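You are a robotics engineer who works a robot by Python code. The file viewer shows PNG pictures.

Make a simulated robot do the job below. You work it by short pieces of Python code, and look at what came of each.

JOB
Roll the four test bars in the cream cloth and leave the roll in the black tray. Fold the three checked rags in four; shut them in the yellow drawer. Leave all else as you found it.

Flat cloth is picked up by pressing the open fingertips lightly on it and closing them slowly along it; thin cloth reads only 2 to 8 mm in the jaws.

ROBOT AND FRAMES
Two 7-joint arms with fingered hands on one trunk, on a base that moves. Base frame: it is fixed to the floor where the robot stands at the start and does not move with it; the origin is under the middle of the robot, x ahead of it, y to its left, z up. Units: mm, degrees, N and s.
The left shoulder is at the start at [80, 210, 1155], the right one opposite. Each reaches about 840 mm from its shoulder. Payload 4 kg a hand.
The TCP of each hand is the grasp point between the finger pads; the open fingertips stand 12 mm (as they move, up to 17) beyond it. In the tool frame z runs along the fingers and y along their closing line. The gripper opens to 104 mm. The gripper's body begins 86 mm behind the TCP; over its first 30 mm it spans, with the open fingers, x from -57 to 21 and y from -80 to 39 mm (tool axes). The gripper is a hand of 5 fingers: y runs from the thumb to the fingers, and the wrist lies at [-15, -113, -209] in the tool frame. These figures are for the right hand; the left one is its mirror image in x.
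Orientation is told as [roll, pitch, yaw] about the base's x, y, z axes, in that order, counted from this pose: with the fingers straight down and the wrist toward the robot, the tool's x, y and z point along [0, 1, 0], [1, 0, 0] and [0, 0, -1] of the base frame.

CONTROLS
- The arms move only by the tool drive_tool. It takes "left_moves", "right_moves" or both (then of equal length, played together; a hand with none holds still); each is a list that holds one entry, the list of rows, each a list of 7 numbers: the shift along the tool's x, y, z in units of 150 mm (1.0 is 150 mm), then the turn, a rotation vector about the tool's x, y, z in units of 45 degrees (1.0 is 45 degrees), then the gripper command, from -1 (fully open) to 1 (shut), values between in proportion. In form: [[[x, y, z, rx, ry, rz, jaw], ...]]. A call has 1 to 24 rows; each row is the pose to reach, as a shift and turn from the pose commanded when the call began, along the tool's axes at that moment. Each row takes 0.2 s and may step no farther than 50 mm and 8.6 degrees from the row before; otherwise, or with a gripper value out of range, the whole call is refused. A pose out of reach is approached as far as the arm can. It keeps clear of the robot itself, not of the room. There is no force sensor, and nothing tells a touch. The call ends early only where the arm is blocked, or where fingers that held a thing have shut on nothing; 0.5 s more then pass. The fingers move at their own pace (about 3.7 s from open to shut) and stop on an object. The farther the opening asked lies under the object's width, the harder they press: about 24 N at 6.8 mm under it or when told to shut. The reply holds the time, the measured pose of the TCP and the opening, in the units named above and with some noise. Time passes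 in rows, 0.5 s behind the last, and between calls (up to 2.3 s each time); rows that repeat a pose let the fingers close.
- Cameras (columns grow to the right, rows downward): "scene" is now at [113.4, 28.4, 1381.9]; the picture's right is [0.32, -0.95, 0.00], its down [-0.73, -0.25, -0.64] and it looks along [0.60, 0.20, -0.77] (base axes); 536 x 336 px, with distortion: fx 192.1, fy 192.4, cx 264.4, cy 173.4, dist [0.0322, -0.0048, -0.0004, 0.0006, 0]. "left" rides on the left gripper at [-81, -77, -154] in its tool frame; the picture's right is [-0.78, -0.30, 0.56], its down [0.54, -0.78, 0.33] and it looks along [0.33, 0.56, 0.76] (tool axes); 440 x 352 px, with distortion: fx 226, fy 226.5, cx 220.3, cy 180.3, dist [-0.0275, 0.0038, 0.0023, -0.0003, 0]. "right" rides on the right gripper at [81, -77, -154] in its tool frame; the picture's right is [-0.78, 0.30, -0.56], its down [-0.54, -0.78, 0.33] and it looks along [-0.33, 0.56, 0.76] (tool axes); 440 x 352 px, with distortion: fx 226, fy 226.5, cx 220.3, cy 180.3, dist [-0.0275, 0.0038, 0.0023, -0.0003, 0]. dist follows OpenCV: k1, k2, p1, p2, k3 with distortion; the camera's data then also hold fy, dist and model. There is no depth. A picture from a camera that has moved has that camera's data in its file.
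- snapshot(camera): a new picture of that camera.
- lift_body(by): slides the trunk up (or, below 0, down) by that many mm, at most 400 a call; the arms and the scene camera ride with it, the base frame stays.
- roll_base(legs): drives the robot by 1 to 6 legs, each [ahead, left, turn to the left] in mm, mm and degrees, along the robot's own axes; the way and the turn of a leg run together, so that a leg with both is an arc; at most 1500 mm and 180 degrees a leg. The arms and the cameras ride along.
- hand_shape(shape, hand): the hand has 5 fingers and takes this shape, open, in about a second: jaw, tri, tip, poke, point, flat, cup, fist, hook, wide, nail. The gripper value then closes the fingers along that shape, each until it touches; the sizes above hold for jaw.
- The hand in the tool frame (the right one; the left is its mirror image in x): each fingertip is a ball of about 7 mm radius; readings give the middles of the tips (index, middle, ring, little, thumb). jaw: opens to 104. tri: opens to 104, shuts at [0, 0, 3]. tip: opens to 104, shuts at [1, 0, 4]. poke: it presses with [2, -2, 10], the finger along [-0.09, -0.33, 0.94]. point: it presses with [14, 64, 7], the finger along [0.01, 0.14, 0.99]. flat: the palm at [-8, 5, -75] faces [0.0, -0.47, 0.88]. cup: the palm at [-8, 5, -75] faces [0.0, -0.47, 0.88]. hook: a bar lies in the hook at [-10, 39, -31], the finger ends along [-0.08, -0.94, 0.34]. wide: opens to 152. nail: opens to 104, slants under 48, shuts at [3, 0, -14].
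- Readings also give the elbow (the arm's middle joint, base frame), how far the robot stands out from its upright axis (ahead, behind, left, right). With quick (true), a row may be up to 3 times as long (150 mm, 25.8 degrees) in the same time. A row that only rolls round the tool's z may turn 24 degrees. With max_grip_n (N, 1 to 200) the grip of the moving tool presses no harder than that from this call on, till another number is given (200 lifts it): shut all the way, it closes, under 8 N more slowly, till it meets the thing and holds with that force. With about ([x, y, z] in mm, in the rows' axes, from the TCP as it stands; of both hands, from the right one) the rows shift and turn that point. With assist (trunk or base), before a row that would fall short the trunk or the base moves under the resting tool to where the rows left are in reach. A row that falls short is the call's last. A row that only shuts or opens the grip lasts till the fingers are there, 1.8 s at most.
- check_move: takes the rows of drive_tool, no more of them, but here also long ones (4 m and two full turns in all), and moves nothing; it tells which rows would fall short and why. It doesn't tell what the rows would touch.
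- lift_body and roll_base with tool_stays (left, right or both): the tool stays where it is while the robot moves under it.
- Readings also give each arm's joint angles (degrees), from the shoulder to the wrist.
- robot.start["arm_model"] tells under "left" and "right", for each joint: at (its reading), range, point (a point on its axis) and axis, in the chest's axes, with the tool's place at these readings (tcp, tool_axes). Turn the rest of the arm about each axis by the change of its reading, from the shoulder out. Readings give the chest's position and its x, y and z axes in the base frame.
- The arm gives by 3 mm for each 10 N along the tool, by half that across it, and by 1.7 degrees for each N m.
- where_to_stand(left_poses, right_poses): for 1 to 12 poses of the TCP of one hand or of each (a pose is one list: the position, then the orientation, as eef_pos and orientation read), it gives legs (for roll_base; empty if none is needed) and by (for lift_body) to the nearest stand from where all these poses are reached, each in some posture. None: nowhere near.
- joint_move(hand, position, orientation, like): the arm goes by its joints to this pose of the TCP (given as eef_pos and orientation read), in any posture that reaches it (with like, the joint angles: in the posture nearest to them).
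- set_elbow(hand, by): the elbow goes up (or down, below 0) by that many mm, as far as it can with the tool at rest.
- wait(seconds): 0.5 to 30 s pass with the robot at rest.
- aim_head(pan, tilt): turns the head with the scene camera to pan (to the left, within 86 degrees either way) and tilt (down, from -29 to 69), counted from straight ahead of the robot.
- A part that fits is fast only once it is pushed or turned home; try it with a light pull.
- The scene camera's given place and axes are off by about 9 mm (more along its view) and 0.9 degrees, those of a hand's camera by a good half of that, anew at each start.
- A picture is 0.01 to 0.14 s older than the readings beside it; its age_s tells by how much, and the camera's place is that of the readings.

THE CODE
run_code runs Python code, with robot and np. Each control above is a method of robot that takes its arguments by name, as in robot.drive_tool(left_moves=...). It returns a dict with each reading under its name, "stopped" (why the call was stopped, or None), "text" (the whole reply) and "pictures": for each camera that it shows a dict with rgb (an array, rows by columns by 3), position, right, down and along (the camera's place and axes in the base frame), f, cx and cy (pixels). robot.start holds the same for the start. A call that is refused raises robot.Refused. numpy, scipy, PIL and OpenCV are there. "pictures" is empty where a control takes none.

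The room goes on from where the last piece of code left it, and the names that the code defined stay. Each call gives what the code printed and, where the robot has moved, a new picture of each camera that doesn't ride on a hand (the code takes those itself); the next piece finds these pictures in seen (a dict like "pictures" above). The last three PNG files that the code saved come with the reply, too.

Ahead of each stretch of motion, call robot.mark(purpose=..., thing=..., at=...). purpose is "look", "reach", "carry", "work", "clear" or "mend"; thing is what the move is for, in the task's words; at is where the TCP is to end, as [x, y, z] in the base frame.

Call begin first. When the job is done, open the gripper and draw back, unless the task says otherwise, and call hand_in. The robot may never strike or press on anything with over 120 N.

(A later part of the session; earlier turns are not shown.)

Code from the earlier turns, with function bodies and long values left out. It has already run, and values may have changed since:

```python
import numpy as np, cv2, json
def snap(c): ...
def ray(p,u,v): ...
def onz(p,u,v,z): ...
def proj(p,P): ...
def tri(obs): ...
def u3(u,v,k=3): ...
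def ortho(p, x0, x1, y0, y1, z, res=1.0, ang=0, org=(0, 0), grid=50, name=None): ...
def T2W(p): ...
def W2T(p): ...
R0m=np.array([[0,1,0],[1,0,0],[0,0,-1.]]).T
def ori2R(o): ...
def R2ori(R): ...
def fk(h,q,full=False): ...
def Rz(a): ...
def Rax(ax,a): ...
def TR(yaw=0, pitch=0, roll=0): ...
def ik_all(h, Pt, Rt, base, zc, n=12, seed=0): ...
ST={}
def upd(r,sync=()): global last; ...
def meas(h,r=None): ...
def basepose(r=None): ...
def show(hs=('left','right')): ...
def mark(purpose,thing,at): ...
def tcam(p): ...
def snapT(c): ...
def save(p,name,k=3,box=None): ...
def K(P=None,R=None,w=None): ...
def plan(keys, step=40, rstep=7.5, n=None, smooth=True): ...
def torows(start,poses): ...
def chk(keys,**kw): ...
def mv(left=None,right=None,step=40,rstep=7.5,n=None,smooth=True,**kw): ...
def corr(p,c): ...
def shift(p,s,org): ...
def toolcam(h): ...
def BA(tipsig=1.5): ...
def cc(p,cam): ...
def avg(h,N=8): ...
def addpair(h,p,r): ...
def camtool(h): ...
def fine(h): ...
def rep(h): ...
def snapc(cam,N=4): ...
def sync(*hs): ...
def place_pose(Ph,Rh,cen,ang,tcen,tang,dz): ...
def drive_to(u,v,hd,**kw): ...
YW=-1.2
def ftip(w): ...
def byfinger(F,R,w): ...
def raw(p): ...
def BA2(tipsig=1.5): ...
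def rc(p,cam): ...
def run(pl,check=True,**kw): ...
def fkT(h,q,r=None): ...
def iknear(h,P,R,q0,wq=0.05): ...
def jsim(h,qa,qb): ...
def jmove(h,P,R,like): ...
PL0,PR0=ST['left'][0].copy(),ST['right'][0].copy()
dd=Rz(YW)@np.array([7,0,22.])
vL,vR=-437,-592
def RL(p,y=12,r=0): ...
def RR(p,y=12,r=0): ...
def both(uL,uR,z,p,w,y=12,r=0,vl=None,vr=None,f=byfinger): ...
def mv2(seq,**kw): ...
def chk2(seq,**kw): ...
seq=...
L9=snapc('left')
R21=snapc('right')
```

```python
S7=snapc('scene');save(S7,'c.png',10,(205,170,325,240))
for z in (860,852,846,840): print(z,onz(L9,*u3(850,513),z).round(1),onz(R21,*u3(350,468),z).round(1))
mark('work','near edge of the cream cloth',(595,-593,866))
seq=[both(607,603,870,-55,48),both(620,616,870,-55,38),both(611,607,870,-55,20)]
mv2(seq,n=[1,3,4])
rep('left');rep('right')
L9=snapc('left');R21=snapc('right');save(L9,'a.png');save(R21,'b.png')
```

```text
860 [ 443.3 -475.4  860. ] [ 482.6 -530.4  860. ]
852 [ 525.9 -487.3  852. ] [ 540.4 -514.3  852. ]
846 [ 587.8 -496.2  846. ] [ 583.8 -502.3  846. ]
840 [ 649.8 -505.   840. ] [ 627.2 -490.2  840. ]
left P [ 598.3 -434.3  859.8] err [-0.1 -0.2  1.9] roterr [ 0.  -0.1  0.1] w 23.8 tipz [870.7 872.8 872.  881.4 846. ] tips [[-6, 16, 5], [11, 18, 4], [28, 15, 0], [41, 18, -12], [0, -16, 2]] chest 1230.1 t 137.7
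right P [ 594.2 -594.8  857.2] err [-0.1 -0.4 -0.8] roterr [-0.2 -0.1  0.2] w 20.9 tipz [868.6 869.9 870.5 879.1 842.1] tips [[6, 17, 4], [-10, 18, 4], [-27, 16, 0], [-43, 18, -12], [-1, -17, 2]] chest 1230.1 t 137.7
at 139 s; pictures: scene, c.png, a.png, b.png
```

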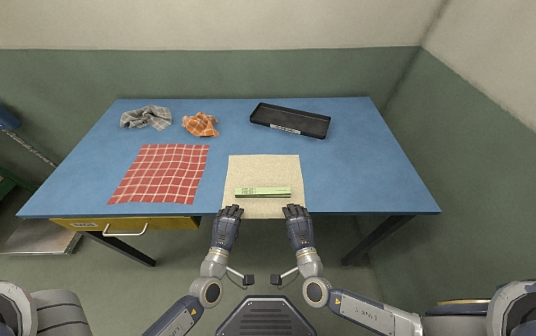

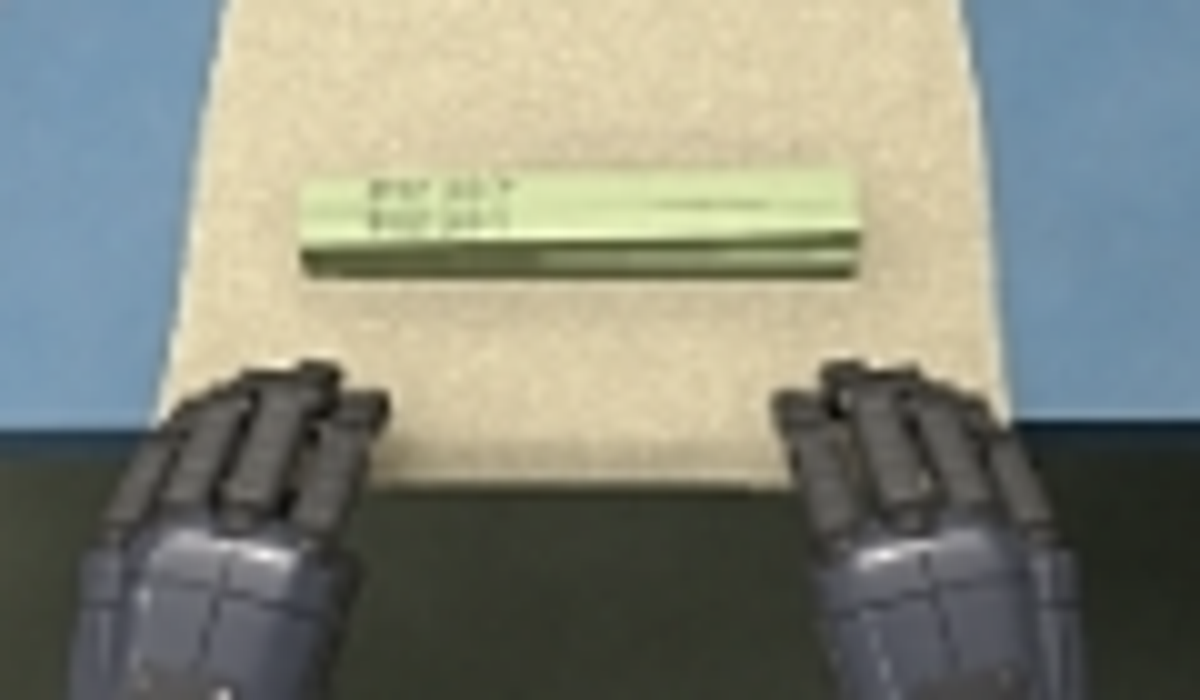

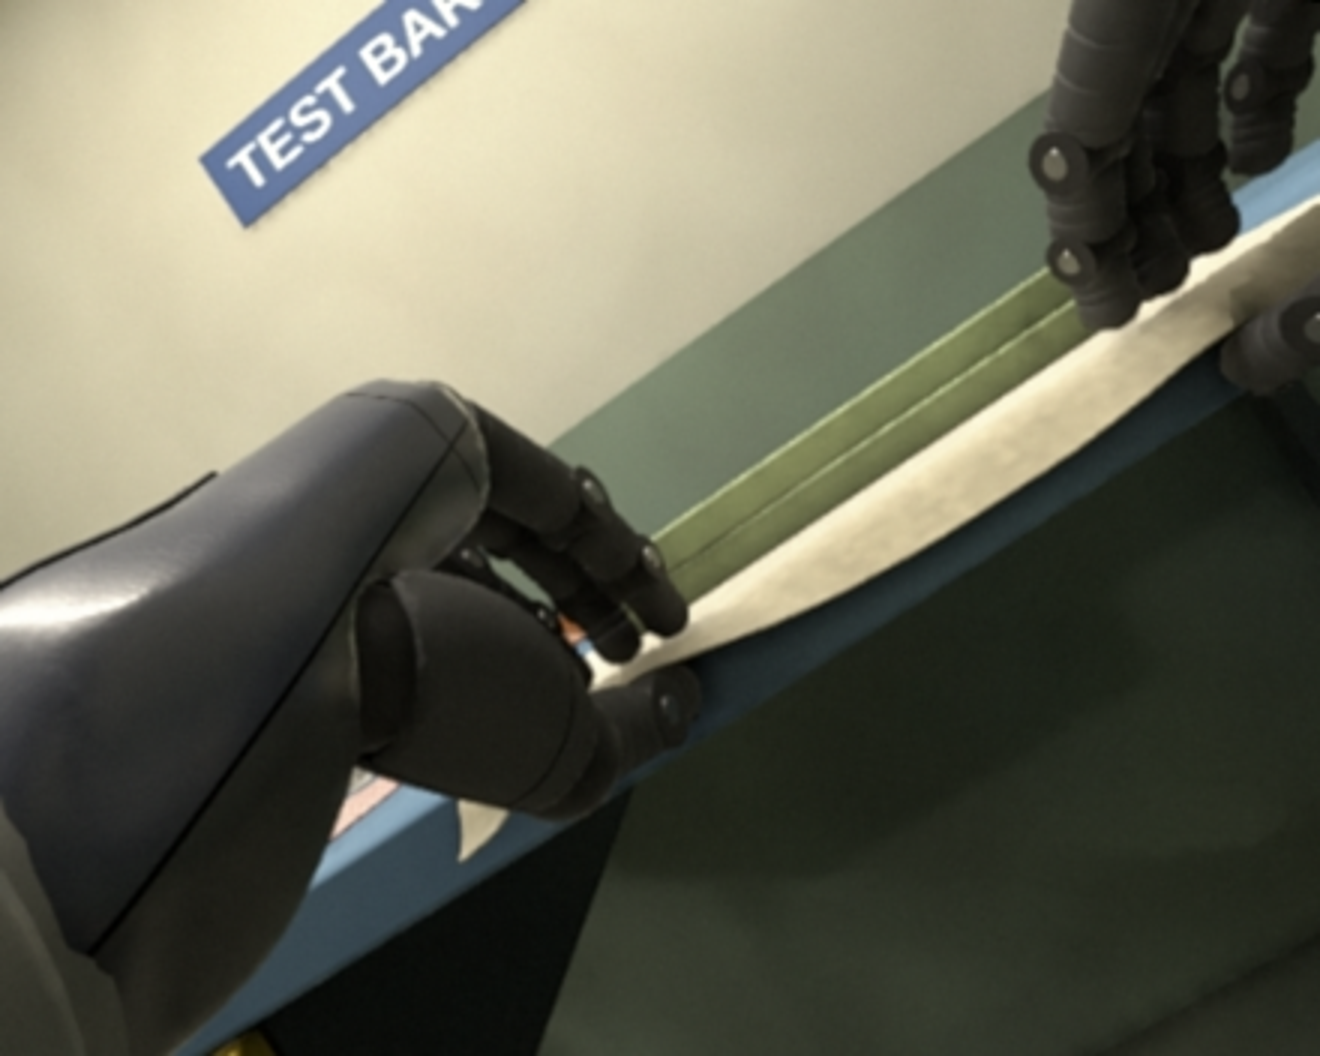

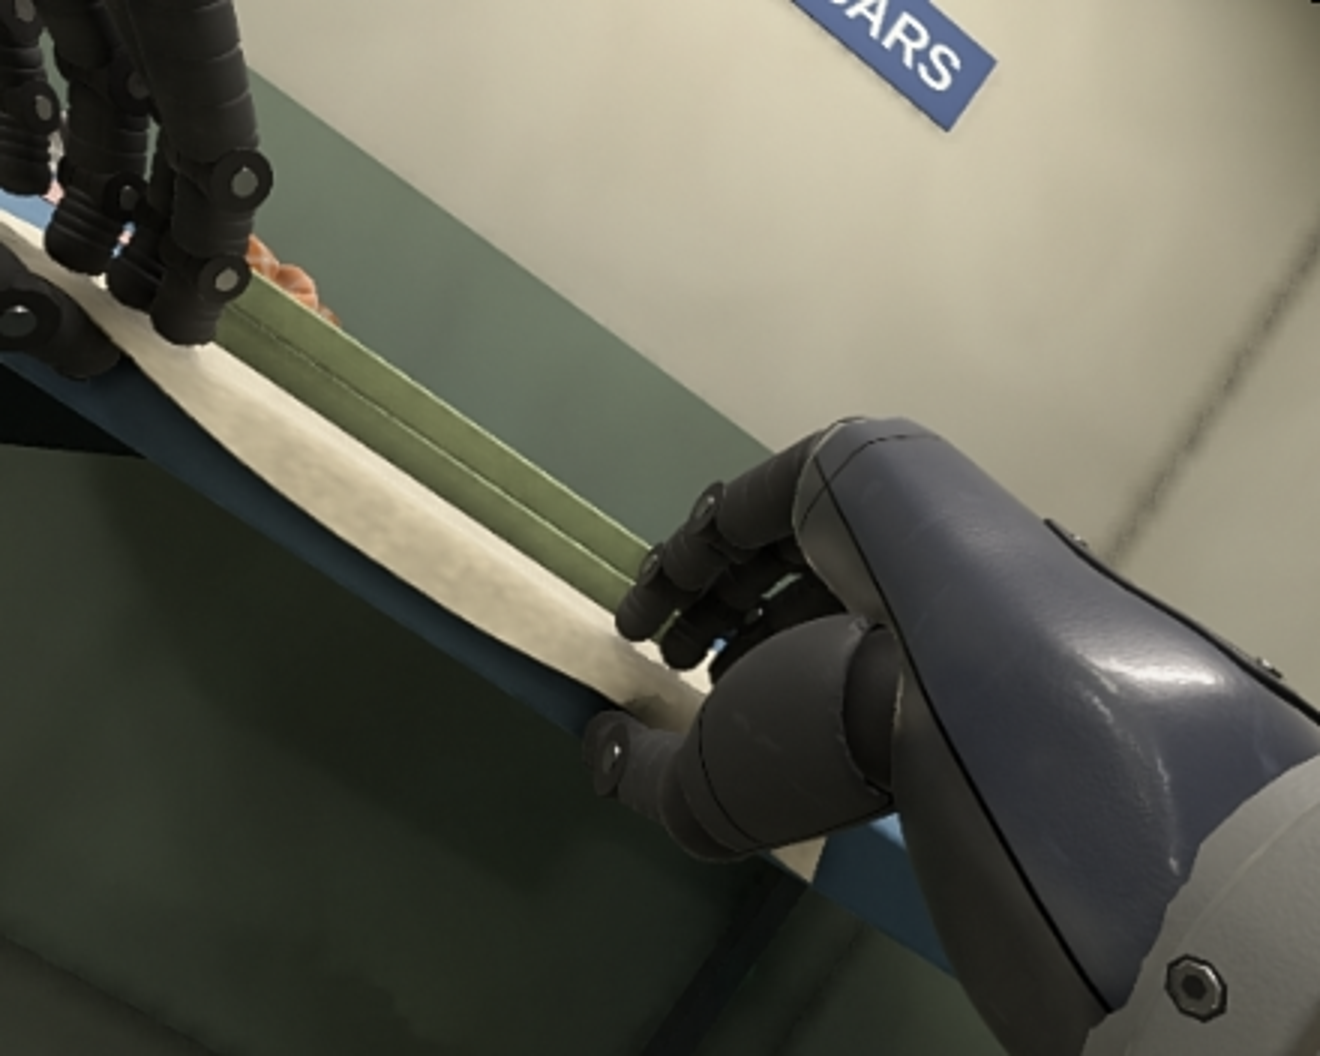

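```python
L9=snapc('left',8);R21=snapc('right',8)
def bright(p,g=0.6):
    q=dict(p);q['rgb']=(255*(p['rgb']/255.)**g).astype(np.uint8);return q
save(bright(R21),'a.png',12,(180,190,270,280));save(bright(L9),'b.png',12,(350,70,440,160));save(bright(L9),'c.png',12,(170,190,260,280))
```

```text
at 139 s; pictures: a.png, b.png, c.png
```

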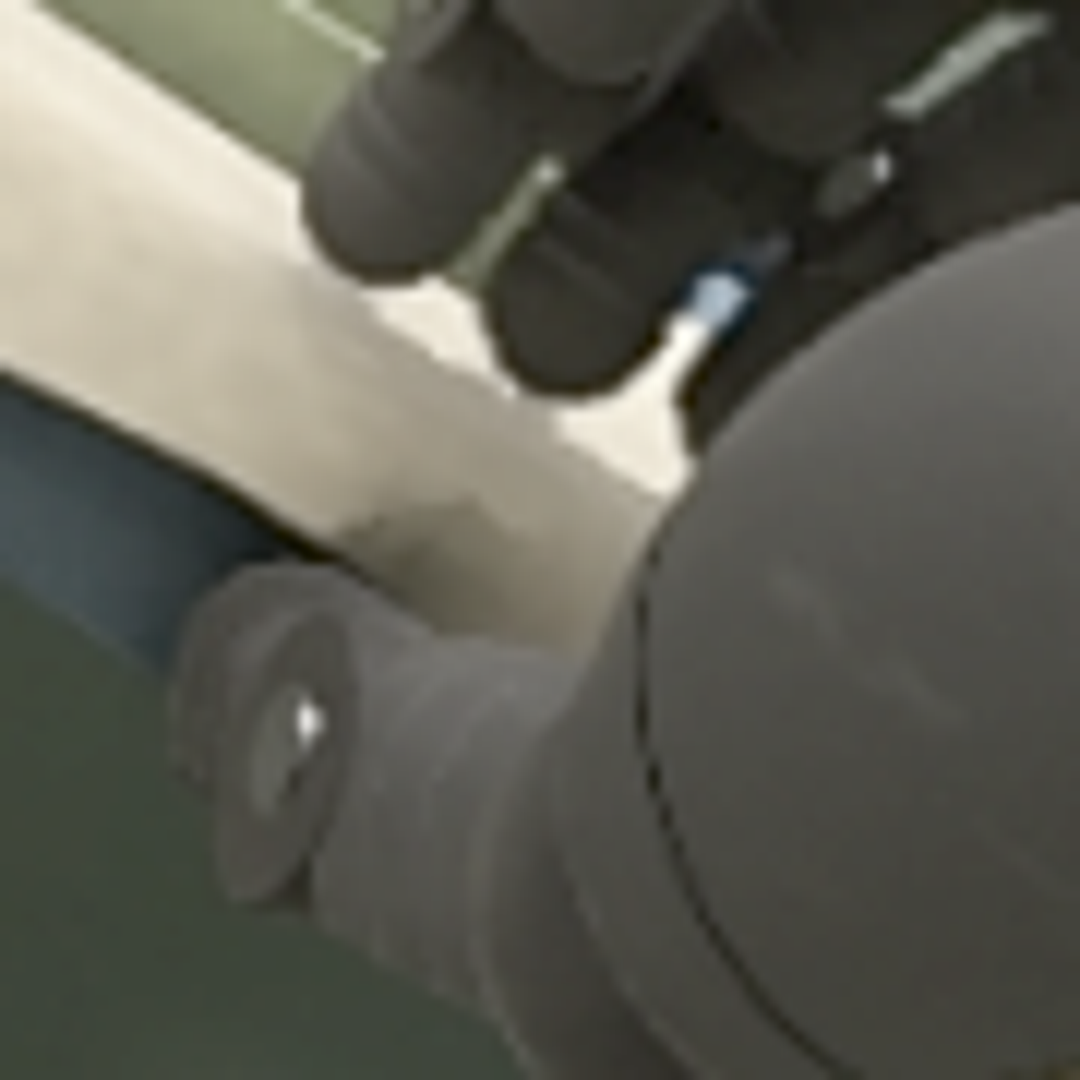

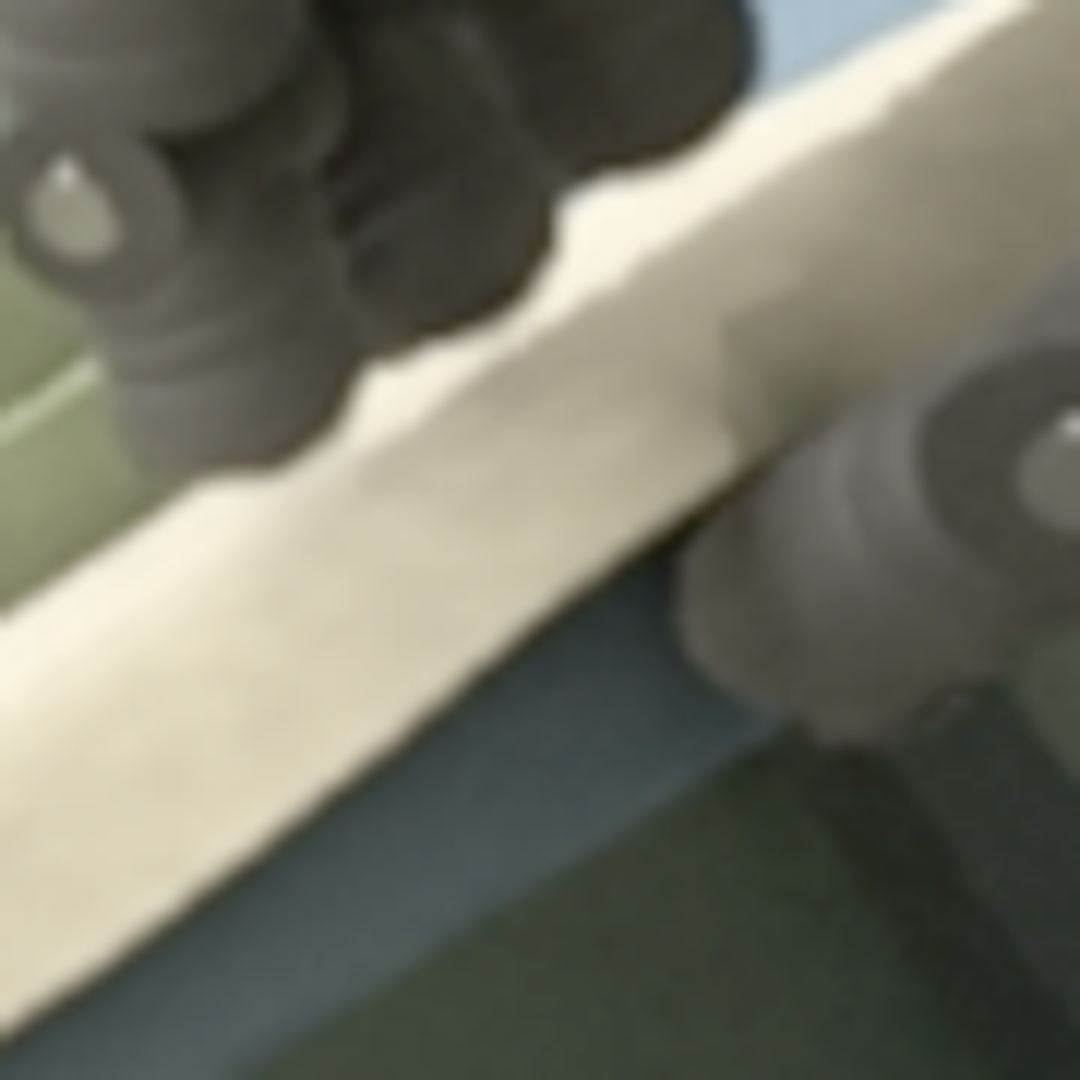

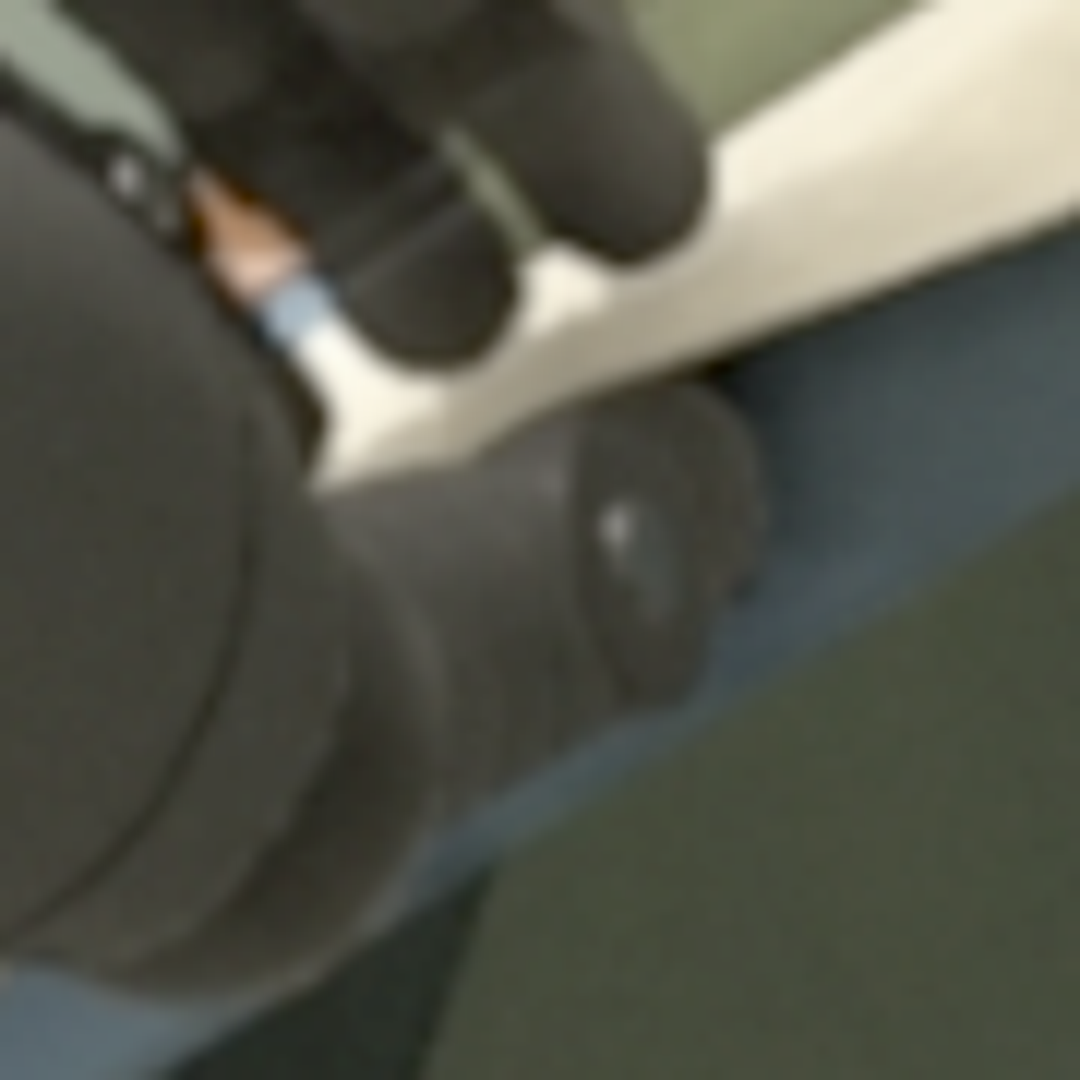

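```python
seq=[both(603,599,871,-55,8),both(599,595,872,-55,0),both(599,595,872,-55,0)]
mv2(seq,n=[3,2,1],max_grip_n=15)
rep('left');rep('right')
mv2([both(608,604,895,-48,0)],n=[4])
rep('left');rep('right')
L9=snapc('left');R21=snapc('right');save(L9,'a.png');save(R21,'b.png')
```

```text
left P [ 591.8 -435.3  868.5] err [-0.2  0.   0.3] roterr [0.1 0.1 0. ] w 2.6 tipz [873.4 872.5 870.8 879.9 866.8] tips [[-7, 9, 4], [11, 7, 3], [28, 2, 0], [43, 6, -11], [0, -2, 0]] chest 1230.1 t 140.5
right P [ 588.  -593.4  867.8] err [ 0.1 -0.  -0.3] roterr [-0.1 -0.1  0.2] w 7.7 tipz [875.1 873.1 873.4 881.6 866.6] tips [[6, 11, 3], [-12, 8, 2], [-27, 7, 0], [-43, 9, -12], [1, -1, 0]] chest 1230.1 t 140.5
left P [ 600.3 -435.4  892.4] err [-0.3 -0.1  0.4] roterr [-0.1  0.1  0.2] w 2.2 tipz [896.3 895.6 894.5 904.3 890.9] tips [[-7, 9, 4], [11, 7, 3], [28, 2, 0], [43, 5, -12], [0, -2, 0]] chest 1230.0 t 142.0
right P [ 596.6 -593.4  891.5] err [ 0.1  0.1 -0.6] roterr [ 0.1 -0.2  0. ] w 6.4 tipz [896.5 895.6 894.6 904.7 890.3] tips [[7, 10, 4], [-9, 7, 2], [-27, 5, 1], [-43, 8, -11], [1, -1, 0]] chest 1230.0 t 142.0
at 142 s; pictures: scene, a.png, b.png
```

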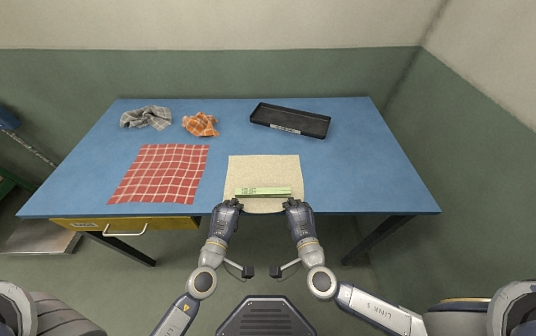

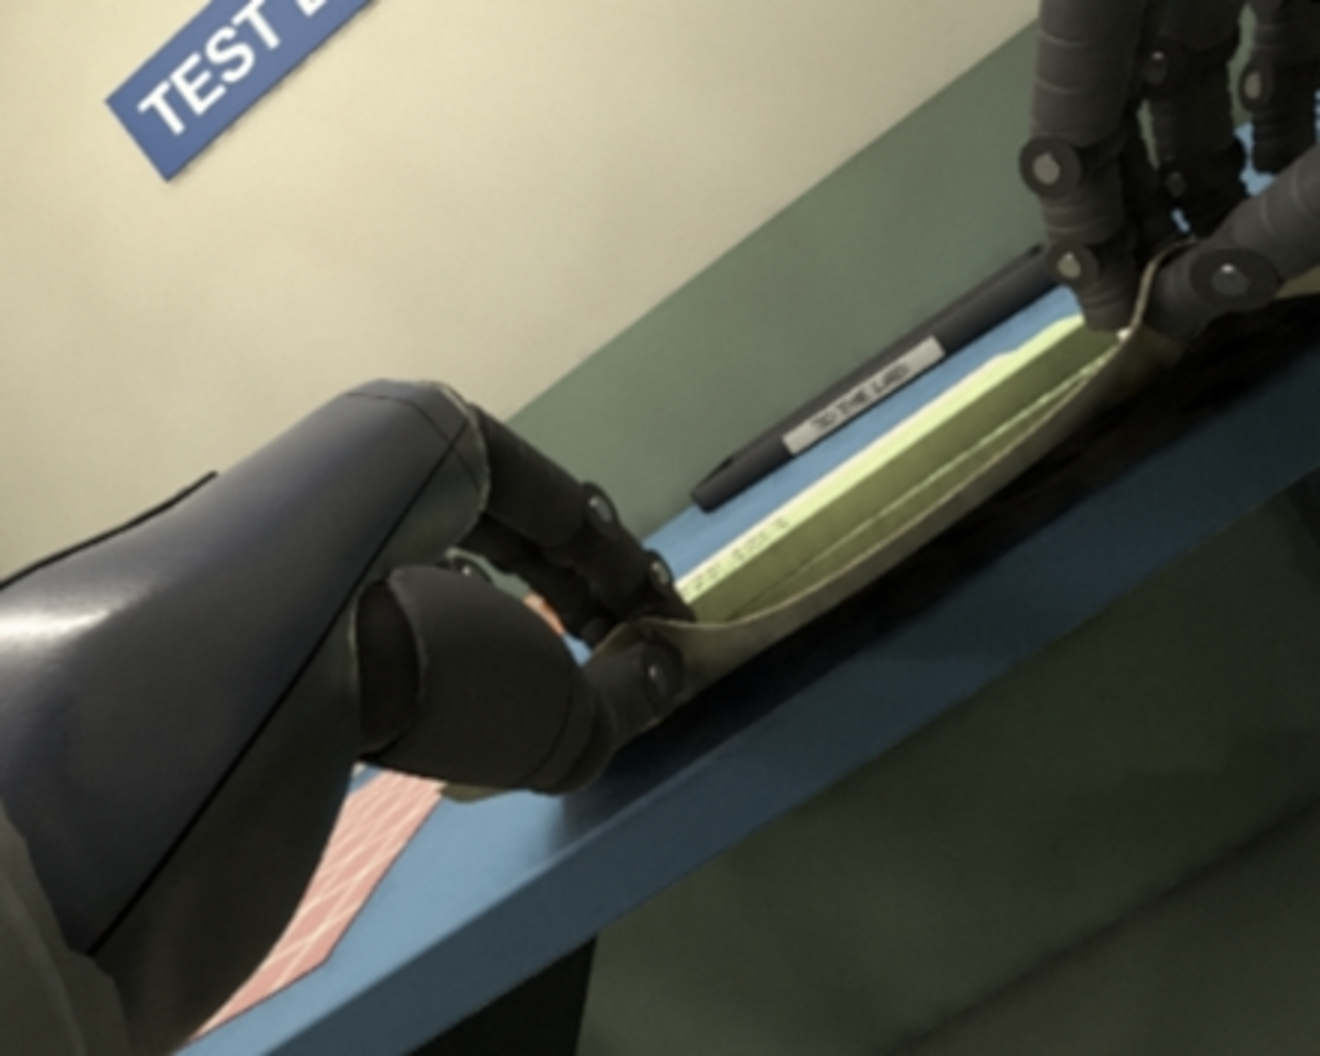

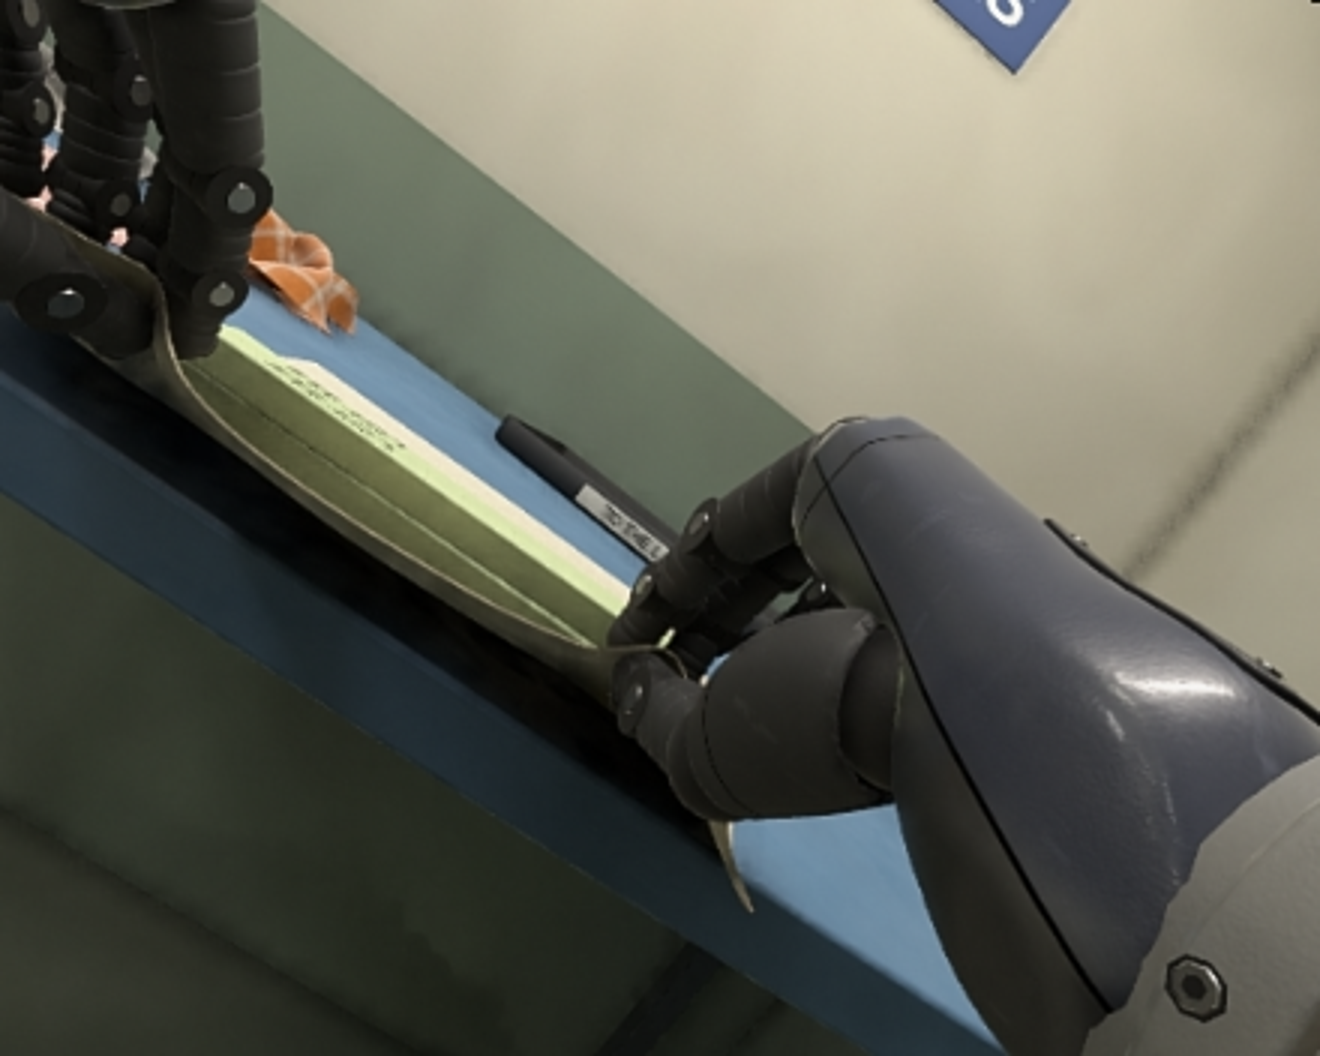

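```python
def bypinch(F,R,w): return np.array(F,float)-R@np.array([0,2,2.])
vL,vR=-434,-595
def arc(du,dz,p,r,w=0,y=12): return both(661+du,657+du,861+dz,p,w,y,r,f=bypinch)
mark('work','roll the cream cloth over the test bars',(693,-595,899))
seq=[arc(-42,48,-40,0),arc(-15,63,-22,4),arc(12,62,-3,8),arc(28,50,12,10)]
mv2(seq,n=[4,5,5,4])
rep('left');rep('right');show()
L9=snapc('left');R21=snapc('right');save(L9,'a.png');save(R21,'b.png')
S7=snapc('scene');save(S7,'c.png',6,(185,120,345,260))
```

```text
left P [ 687.5 -433.3  913.2] err [-0.  -0.1 -0. ] roterr [ 0.   0.2 -0. ] w 2.2 tipz [910.1 907.4 908.6 916.7 913.6] tips [[-6, 8, 3], [11, 7, 3], [28, 2, 0], [43, 5, -12], [0, -2, 0]] chest 1229.8 t 146.6
right P [ 684.1 -595.4  912.9] err [ 0.6  0.3 -0.4] roterr [-0.4 -0.3  0.2] w 6.4 tipz [908.  907.7 906.4 915.7 912.8] tips [[7, 11, 4], [-10, 9, 2], [-27, 5, 1], [-43, 8, -11], [1, -1, 0]] chest 1229.8 t 146.6
t 146.6 base [ 185.5 -511.3   -0.9] chest z 1229.8
left P [ 687.4 -433.3  912.8] ori [-10.   10.  -15.1] err [-0.1 -0.1 -0.5] w 2.2 q [-38.0, 33.1, 40.1, 95.4, -5.6, -96.8, -13.8] elb [ 376. -410.  970.]
right P [ 685.2 -596.   913.1] ori [ 9.5  9.7 12.9] err [ 1.7 -0.3 -0.2] w 6.4 q [-52.4, 42.0, 60.1, 95.2, -18.5, -93.0, -22.9] elb [ 367. -563. 1000.]
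at 147 s; pictures: scene, a.png, b.png, c.png
```

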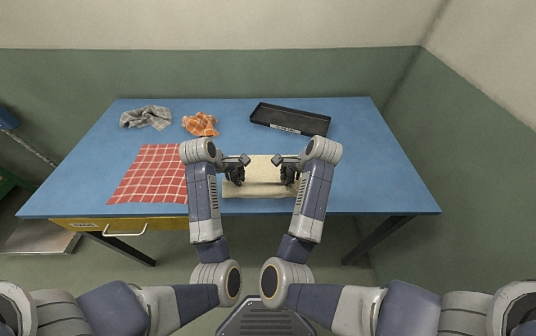

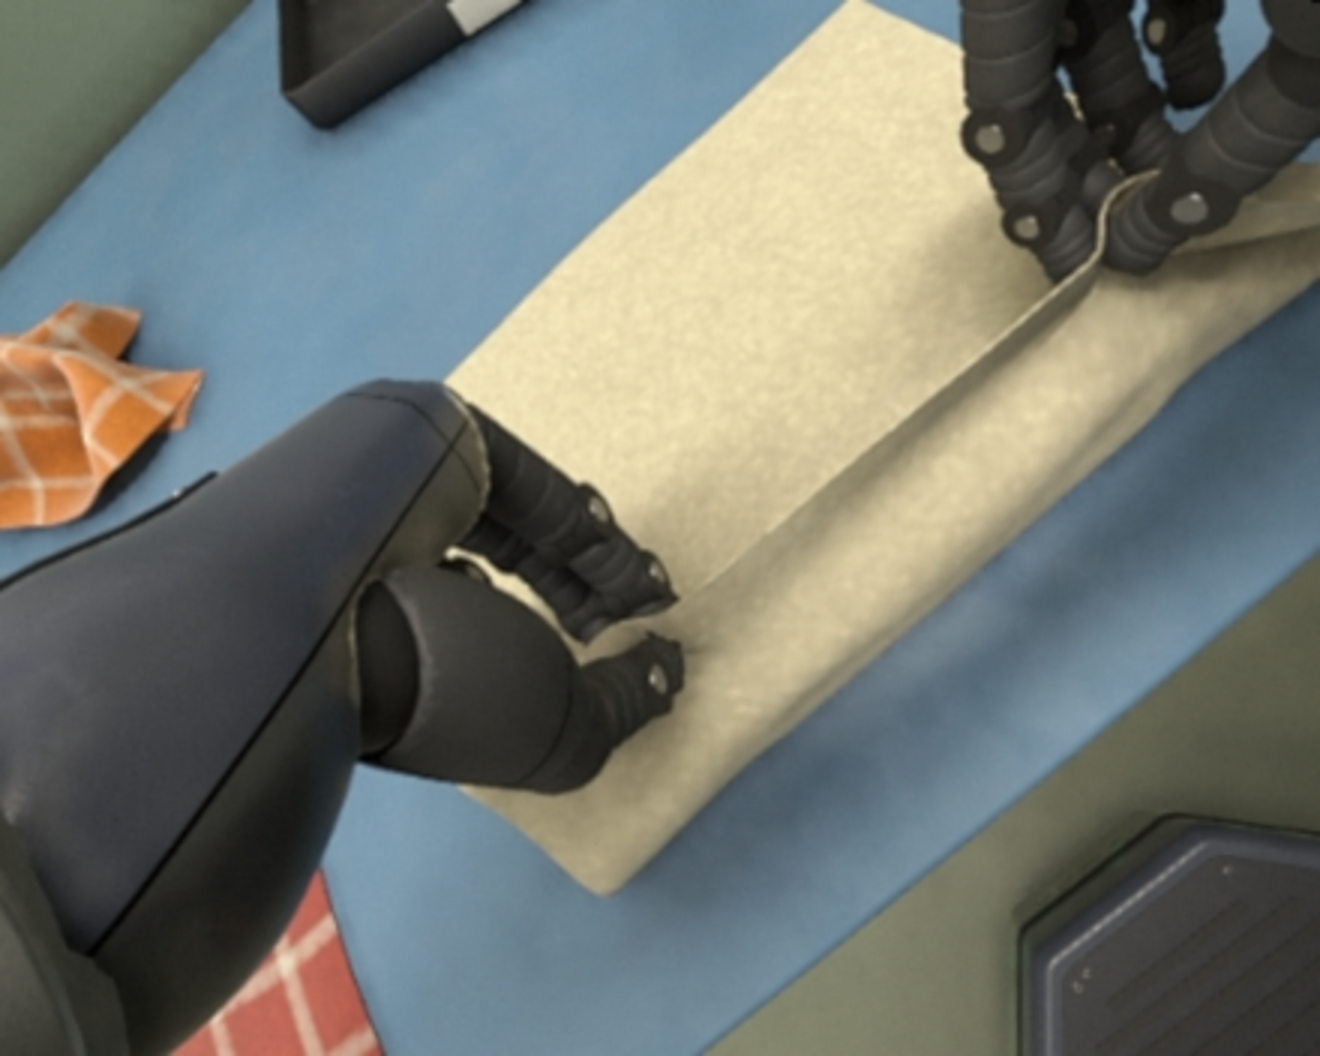

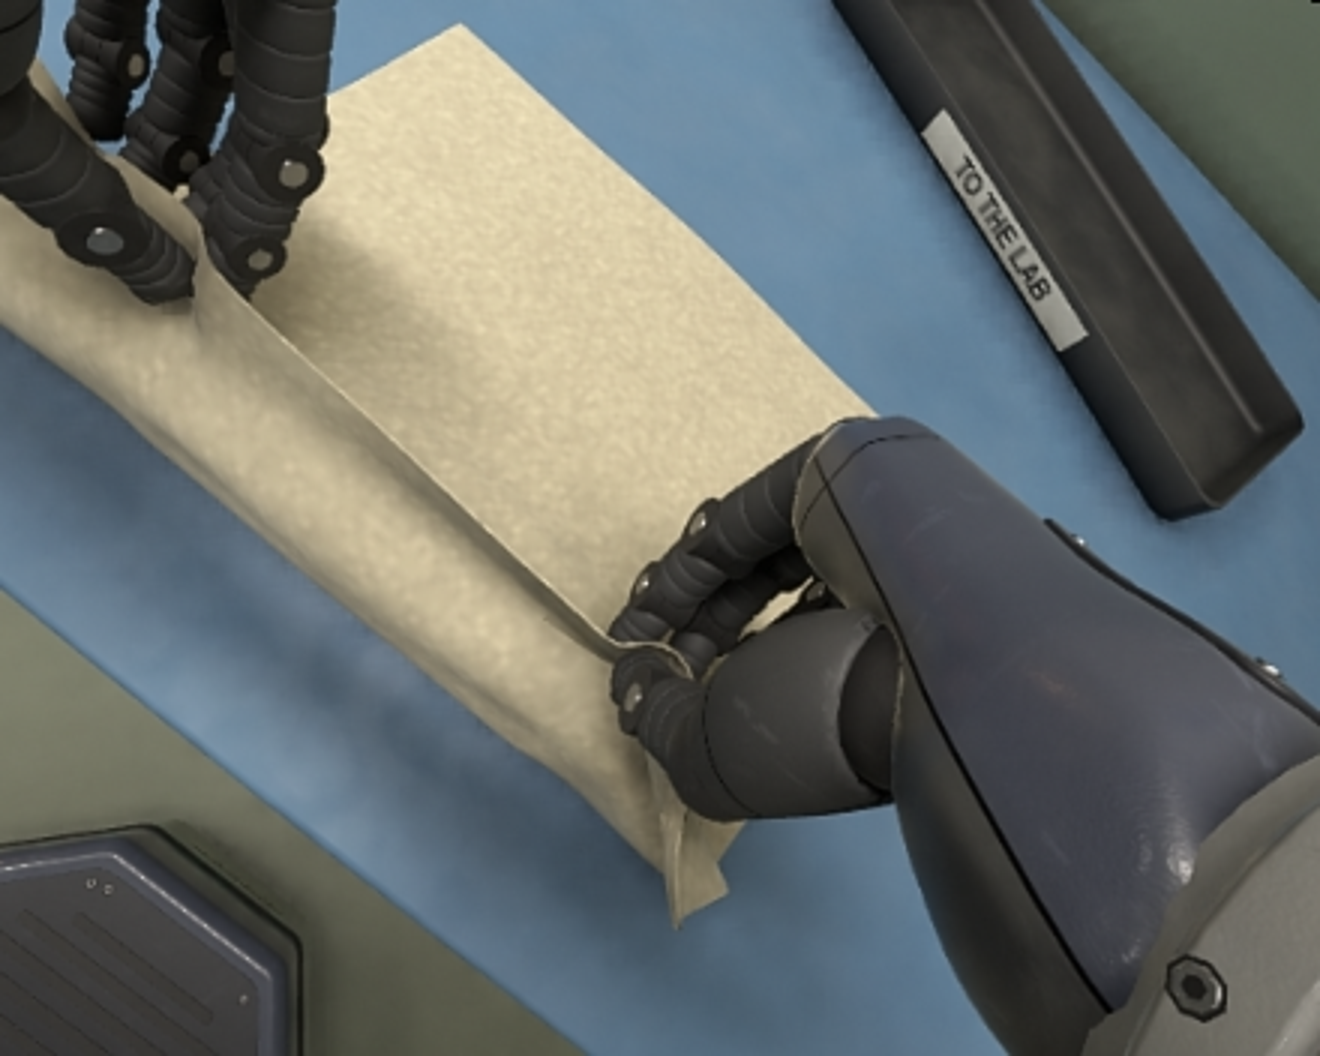

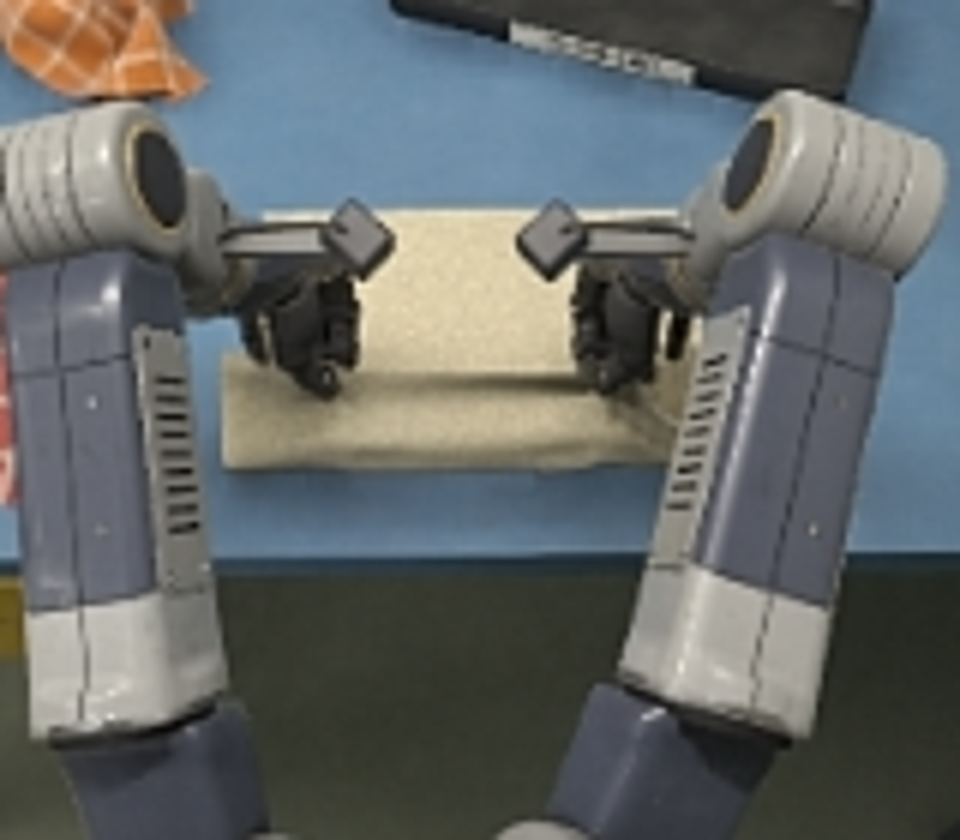

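```python
seq=[arc(36,41,14,10),arc(39,33,16,10)]
mv2(seq,n=[2,2])
rep('left');rep('right');show()
L9=snapc('left');R21=snapc('right');save(L9,'a.png');save(R21,'b.png')
```

```text
left P [ 699.5 -433.2  898. ] err [0.9 0.1 1.6] roterr [-0.  -0.2  0.1] w 2.2 tipz [894.5 891.8 893.3 901.1 898.5] tips [[-6, 8, 3], [11, 7, 3], [28, 2, 0], [43, 5, -12], [0, -2, 0]] chest 1229.9 t 148.0
right P [ 695.3 -595.2  896.3] err [ 0.6  0.5 -0.1] roterr [ 0.  -0.1 -0. ] w 6.4 tipz [890.6 890.4 889.2 898.1 896.2] tips [[7, 11, 4], [-10, 9, 2], [-27, 5, 1], [-43, 8, -11], [1, -1, 0]] chest 1229.9 t 148.0
t 148.0 base [ 185.5 -511.3   -0.9] chest z 1229.9
left P [ 698.8 -433.2  897.9] ori [-10.1  13.5 -15.7] err [0.1 0.1 1.5] w 2.2 q [-35.4, 35.8, 39.2, 88.4, -7.3, -96.1, -14.7] elb [ 391. -413.  978.]
right P [ 696.  -595.5  896.6] ori [10.1 13.6 13.3] err [1.4 0.2 0.2] w 6.4 q [-48.6, 44.2, 58.9, 87.8, -20.3, -92.4, -22.7] elb [ 383. -565. 1008.]
at 149 s; pictures: scene, a.png, b.png
```

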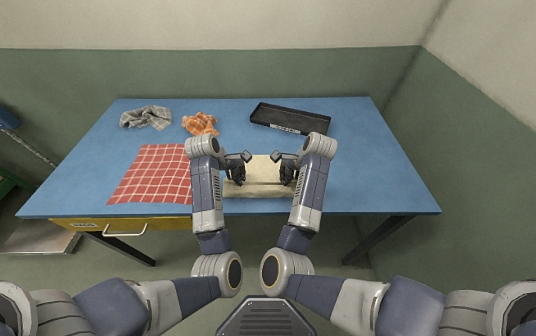

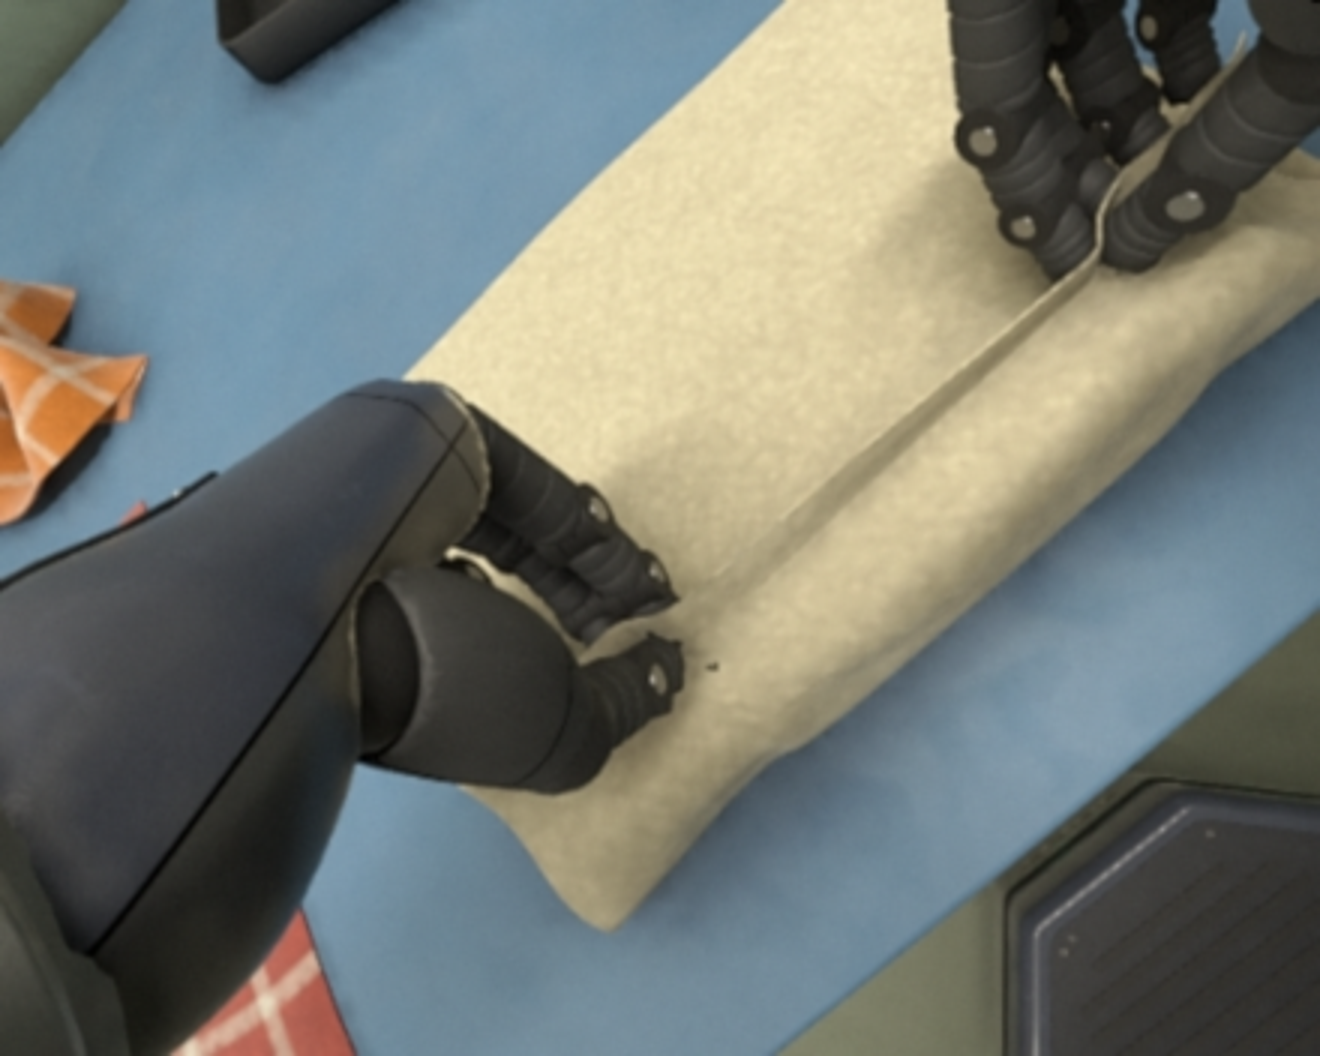

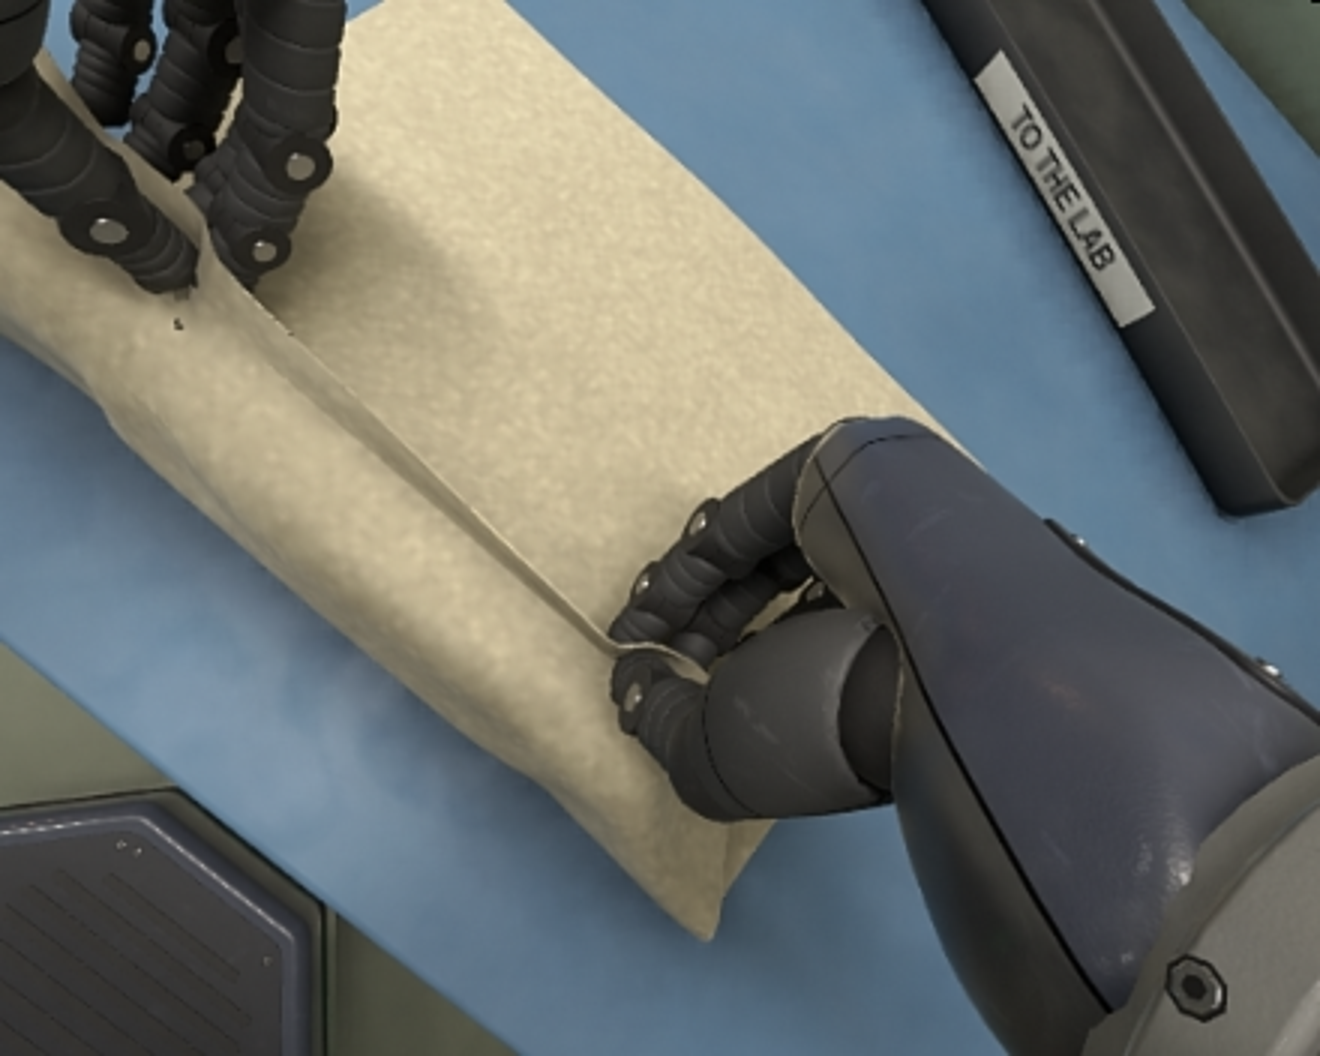

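```python
def bythumb(F,R,w): return np.array(F,float)-R@np.array([0,-(w/2+7.3),3.7])
mark('clear','flap of the cream cloth',(790,-610,950))
seq=[both(696,693,899,14,26,12,10,f=bythumb),both(716,712,898,8,36,12,9,f=bythumb),both(760,756,950,0,46,8,3,vl=-420,vr=-610,f=bythumb)]
mv2(seq,n=[5,4,4])
rep('left');rep('right');show()
L9=snapc('left');R21=snapc('right');save(L9,'a.png');save(R21,'b.png')
S7=snapc('scene');save(S7,'c.png',6,(185,120,345,260))
```

```text
left P [ 790.6 -424.1  954. ] err [0.7 0.6 0.1] roterr [-0.2  0.1  0.2] w 45.5 tipz [950.3 949.4 952.4 963.8 950.4] tips [[-6, 30, 4], [11, 30, 4], [28, 30, 0], [43, 32, -12], [0, -31, 4]] chest 1229.7 t 152.6
right P [ 786.6 -606.5  954. ] err [0.6 0.2 0.1] roterr [-0.3 -0.2  0.1] w 45.5 tipz [950.2 950.7 953.1 964.  951.5] tips [[7, 30, 4], [-12, 30, 3], [-28, 31, 0], [-43, 31, -12], [0, -31, 2]] chest 1229.7 t 152.6
t 152.6 base [ 185.5 -511.3   -0.9] chest z 1229.7
left P [ 790.1 -424.   953.8] ori [-3.2 -0.3 -9. ] err [ 0.2  0.6 -0.1] w 45.5 q [-32.3, 44.4, 35.4, 82.9, -14.8, -82.9, -13.2] elb [ 426. -423. 1004.]
right P [ 787.3 -606.7  954.4] ori [ 2.6 -0.6  6.9] err [ 1.2 -0.1  0.5] w 45.5 q [-43.8, 51.3, 52.5, 82.5, -26.4, -78.4, -20.0] elb [ 415. -559. 1033.]
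at 153 s; pictures: scene, a.png, b.png, c.png
```

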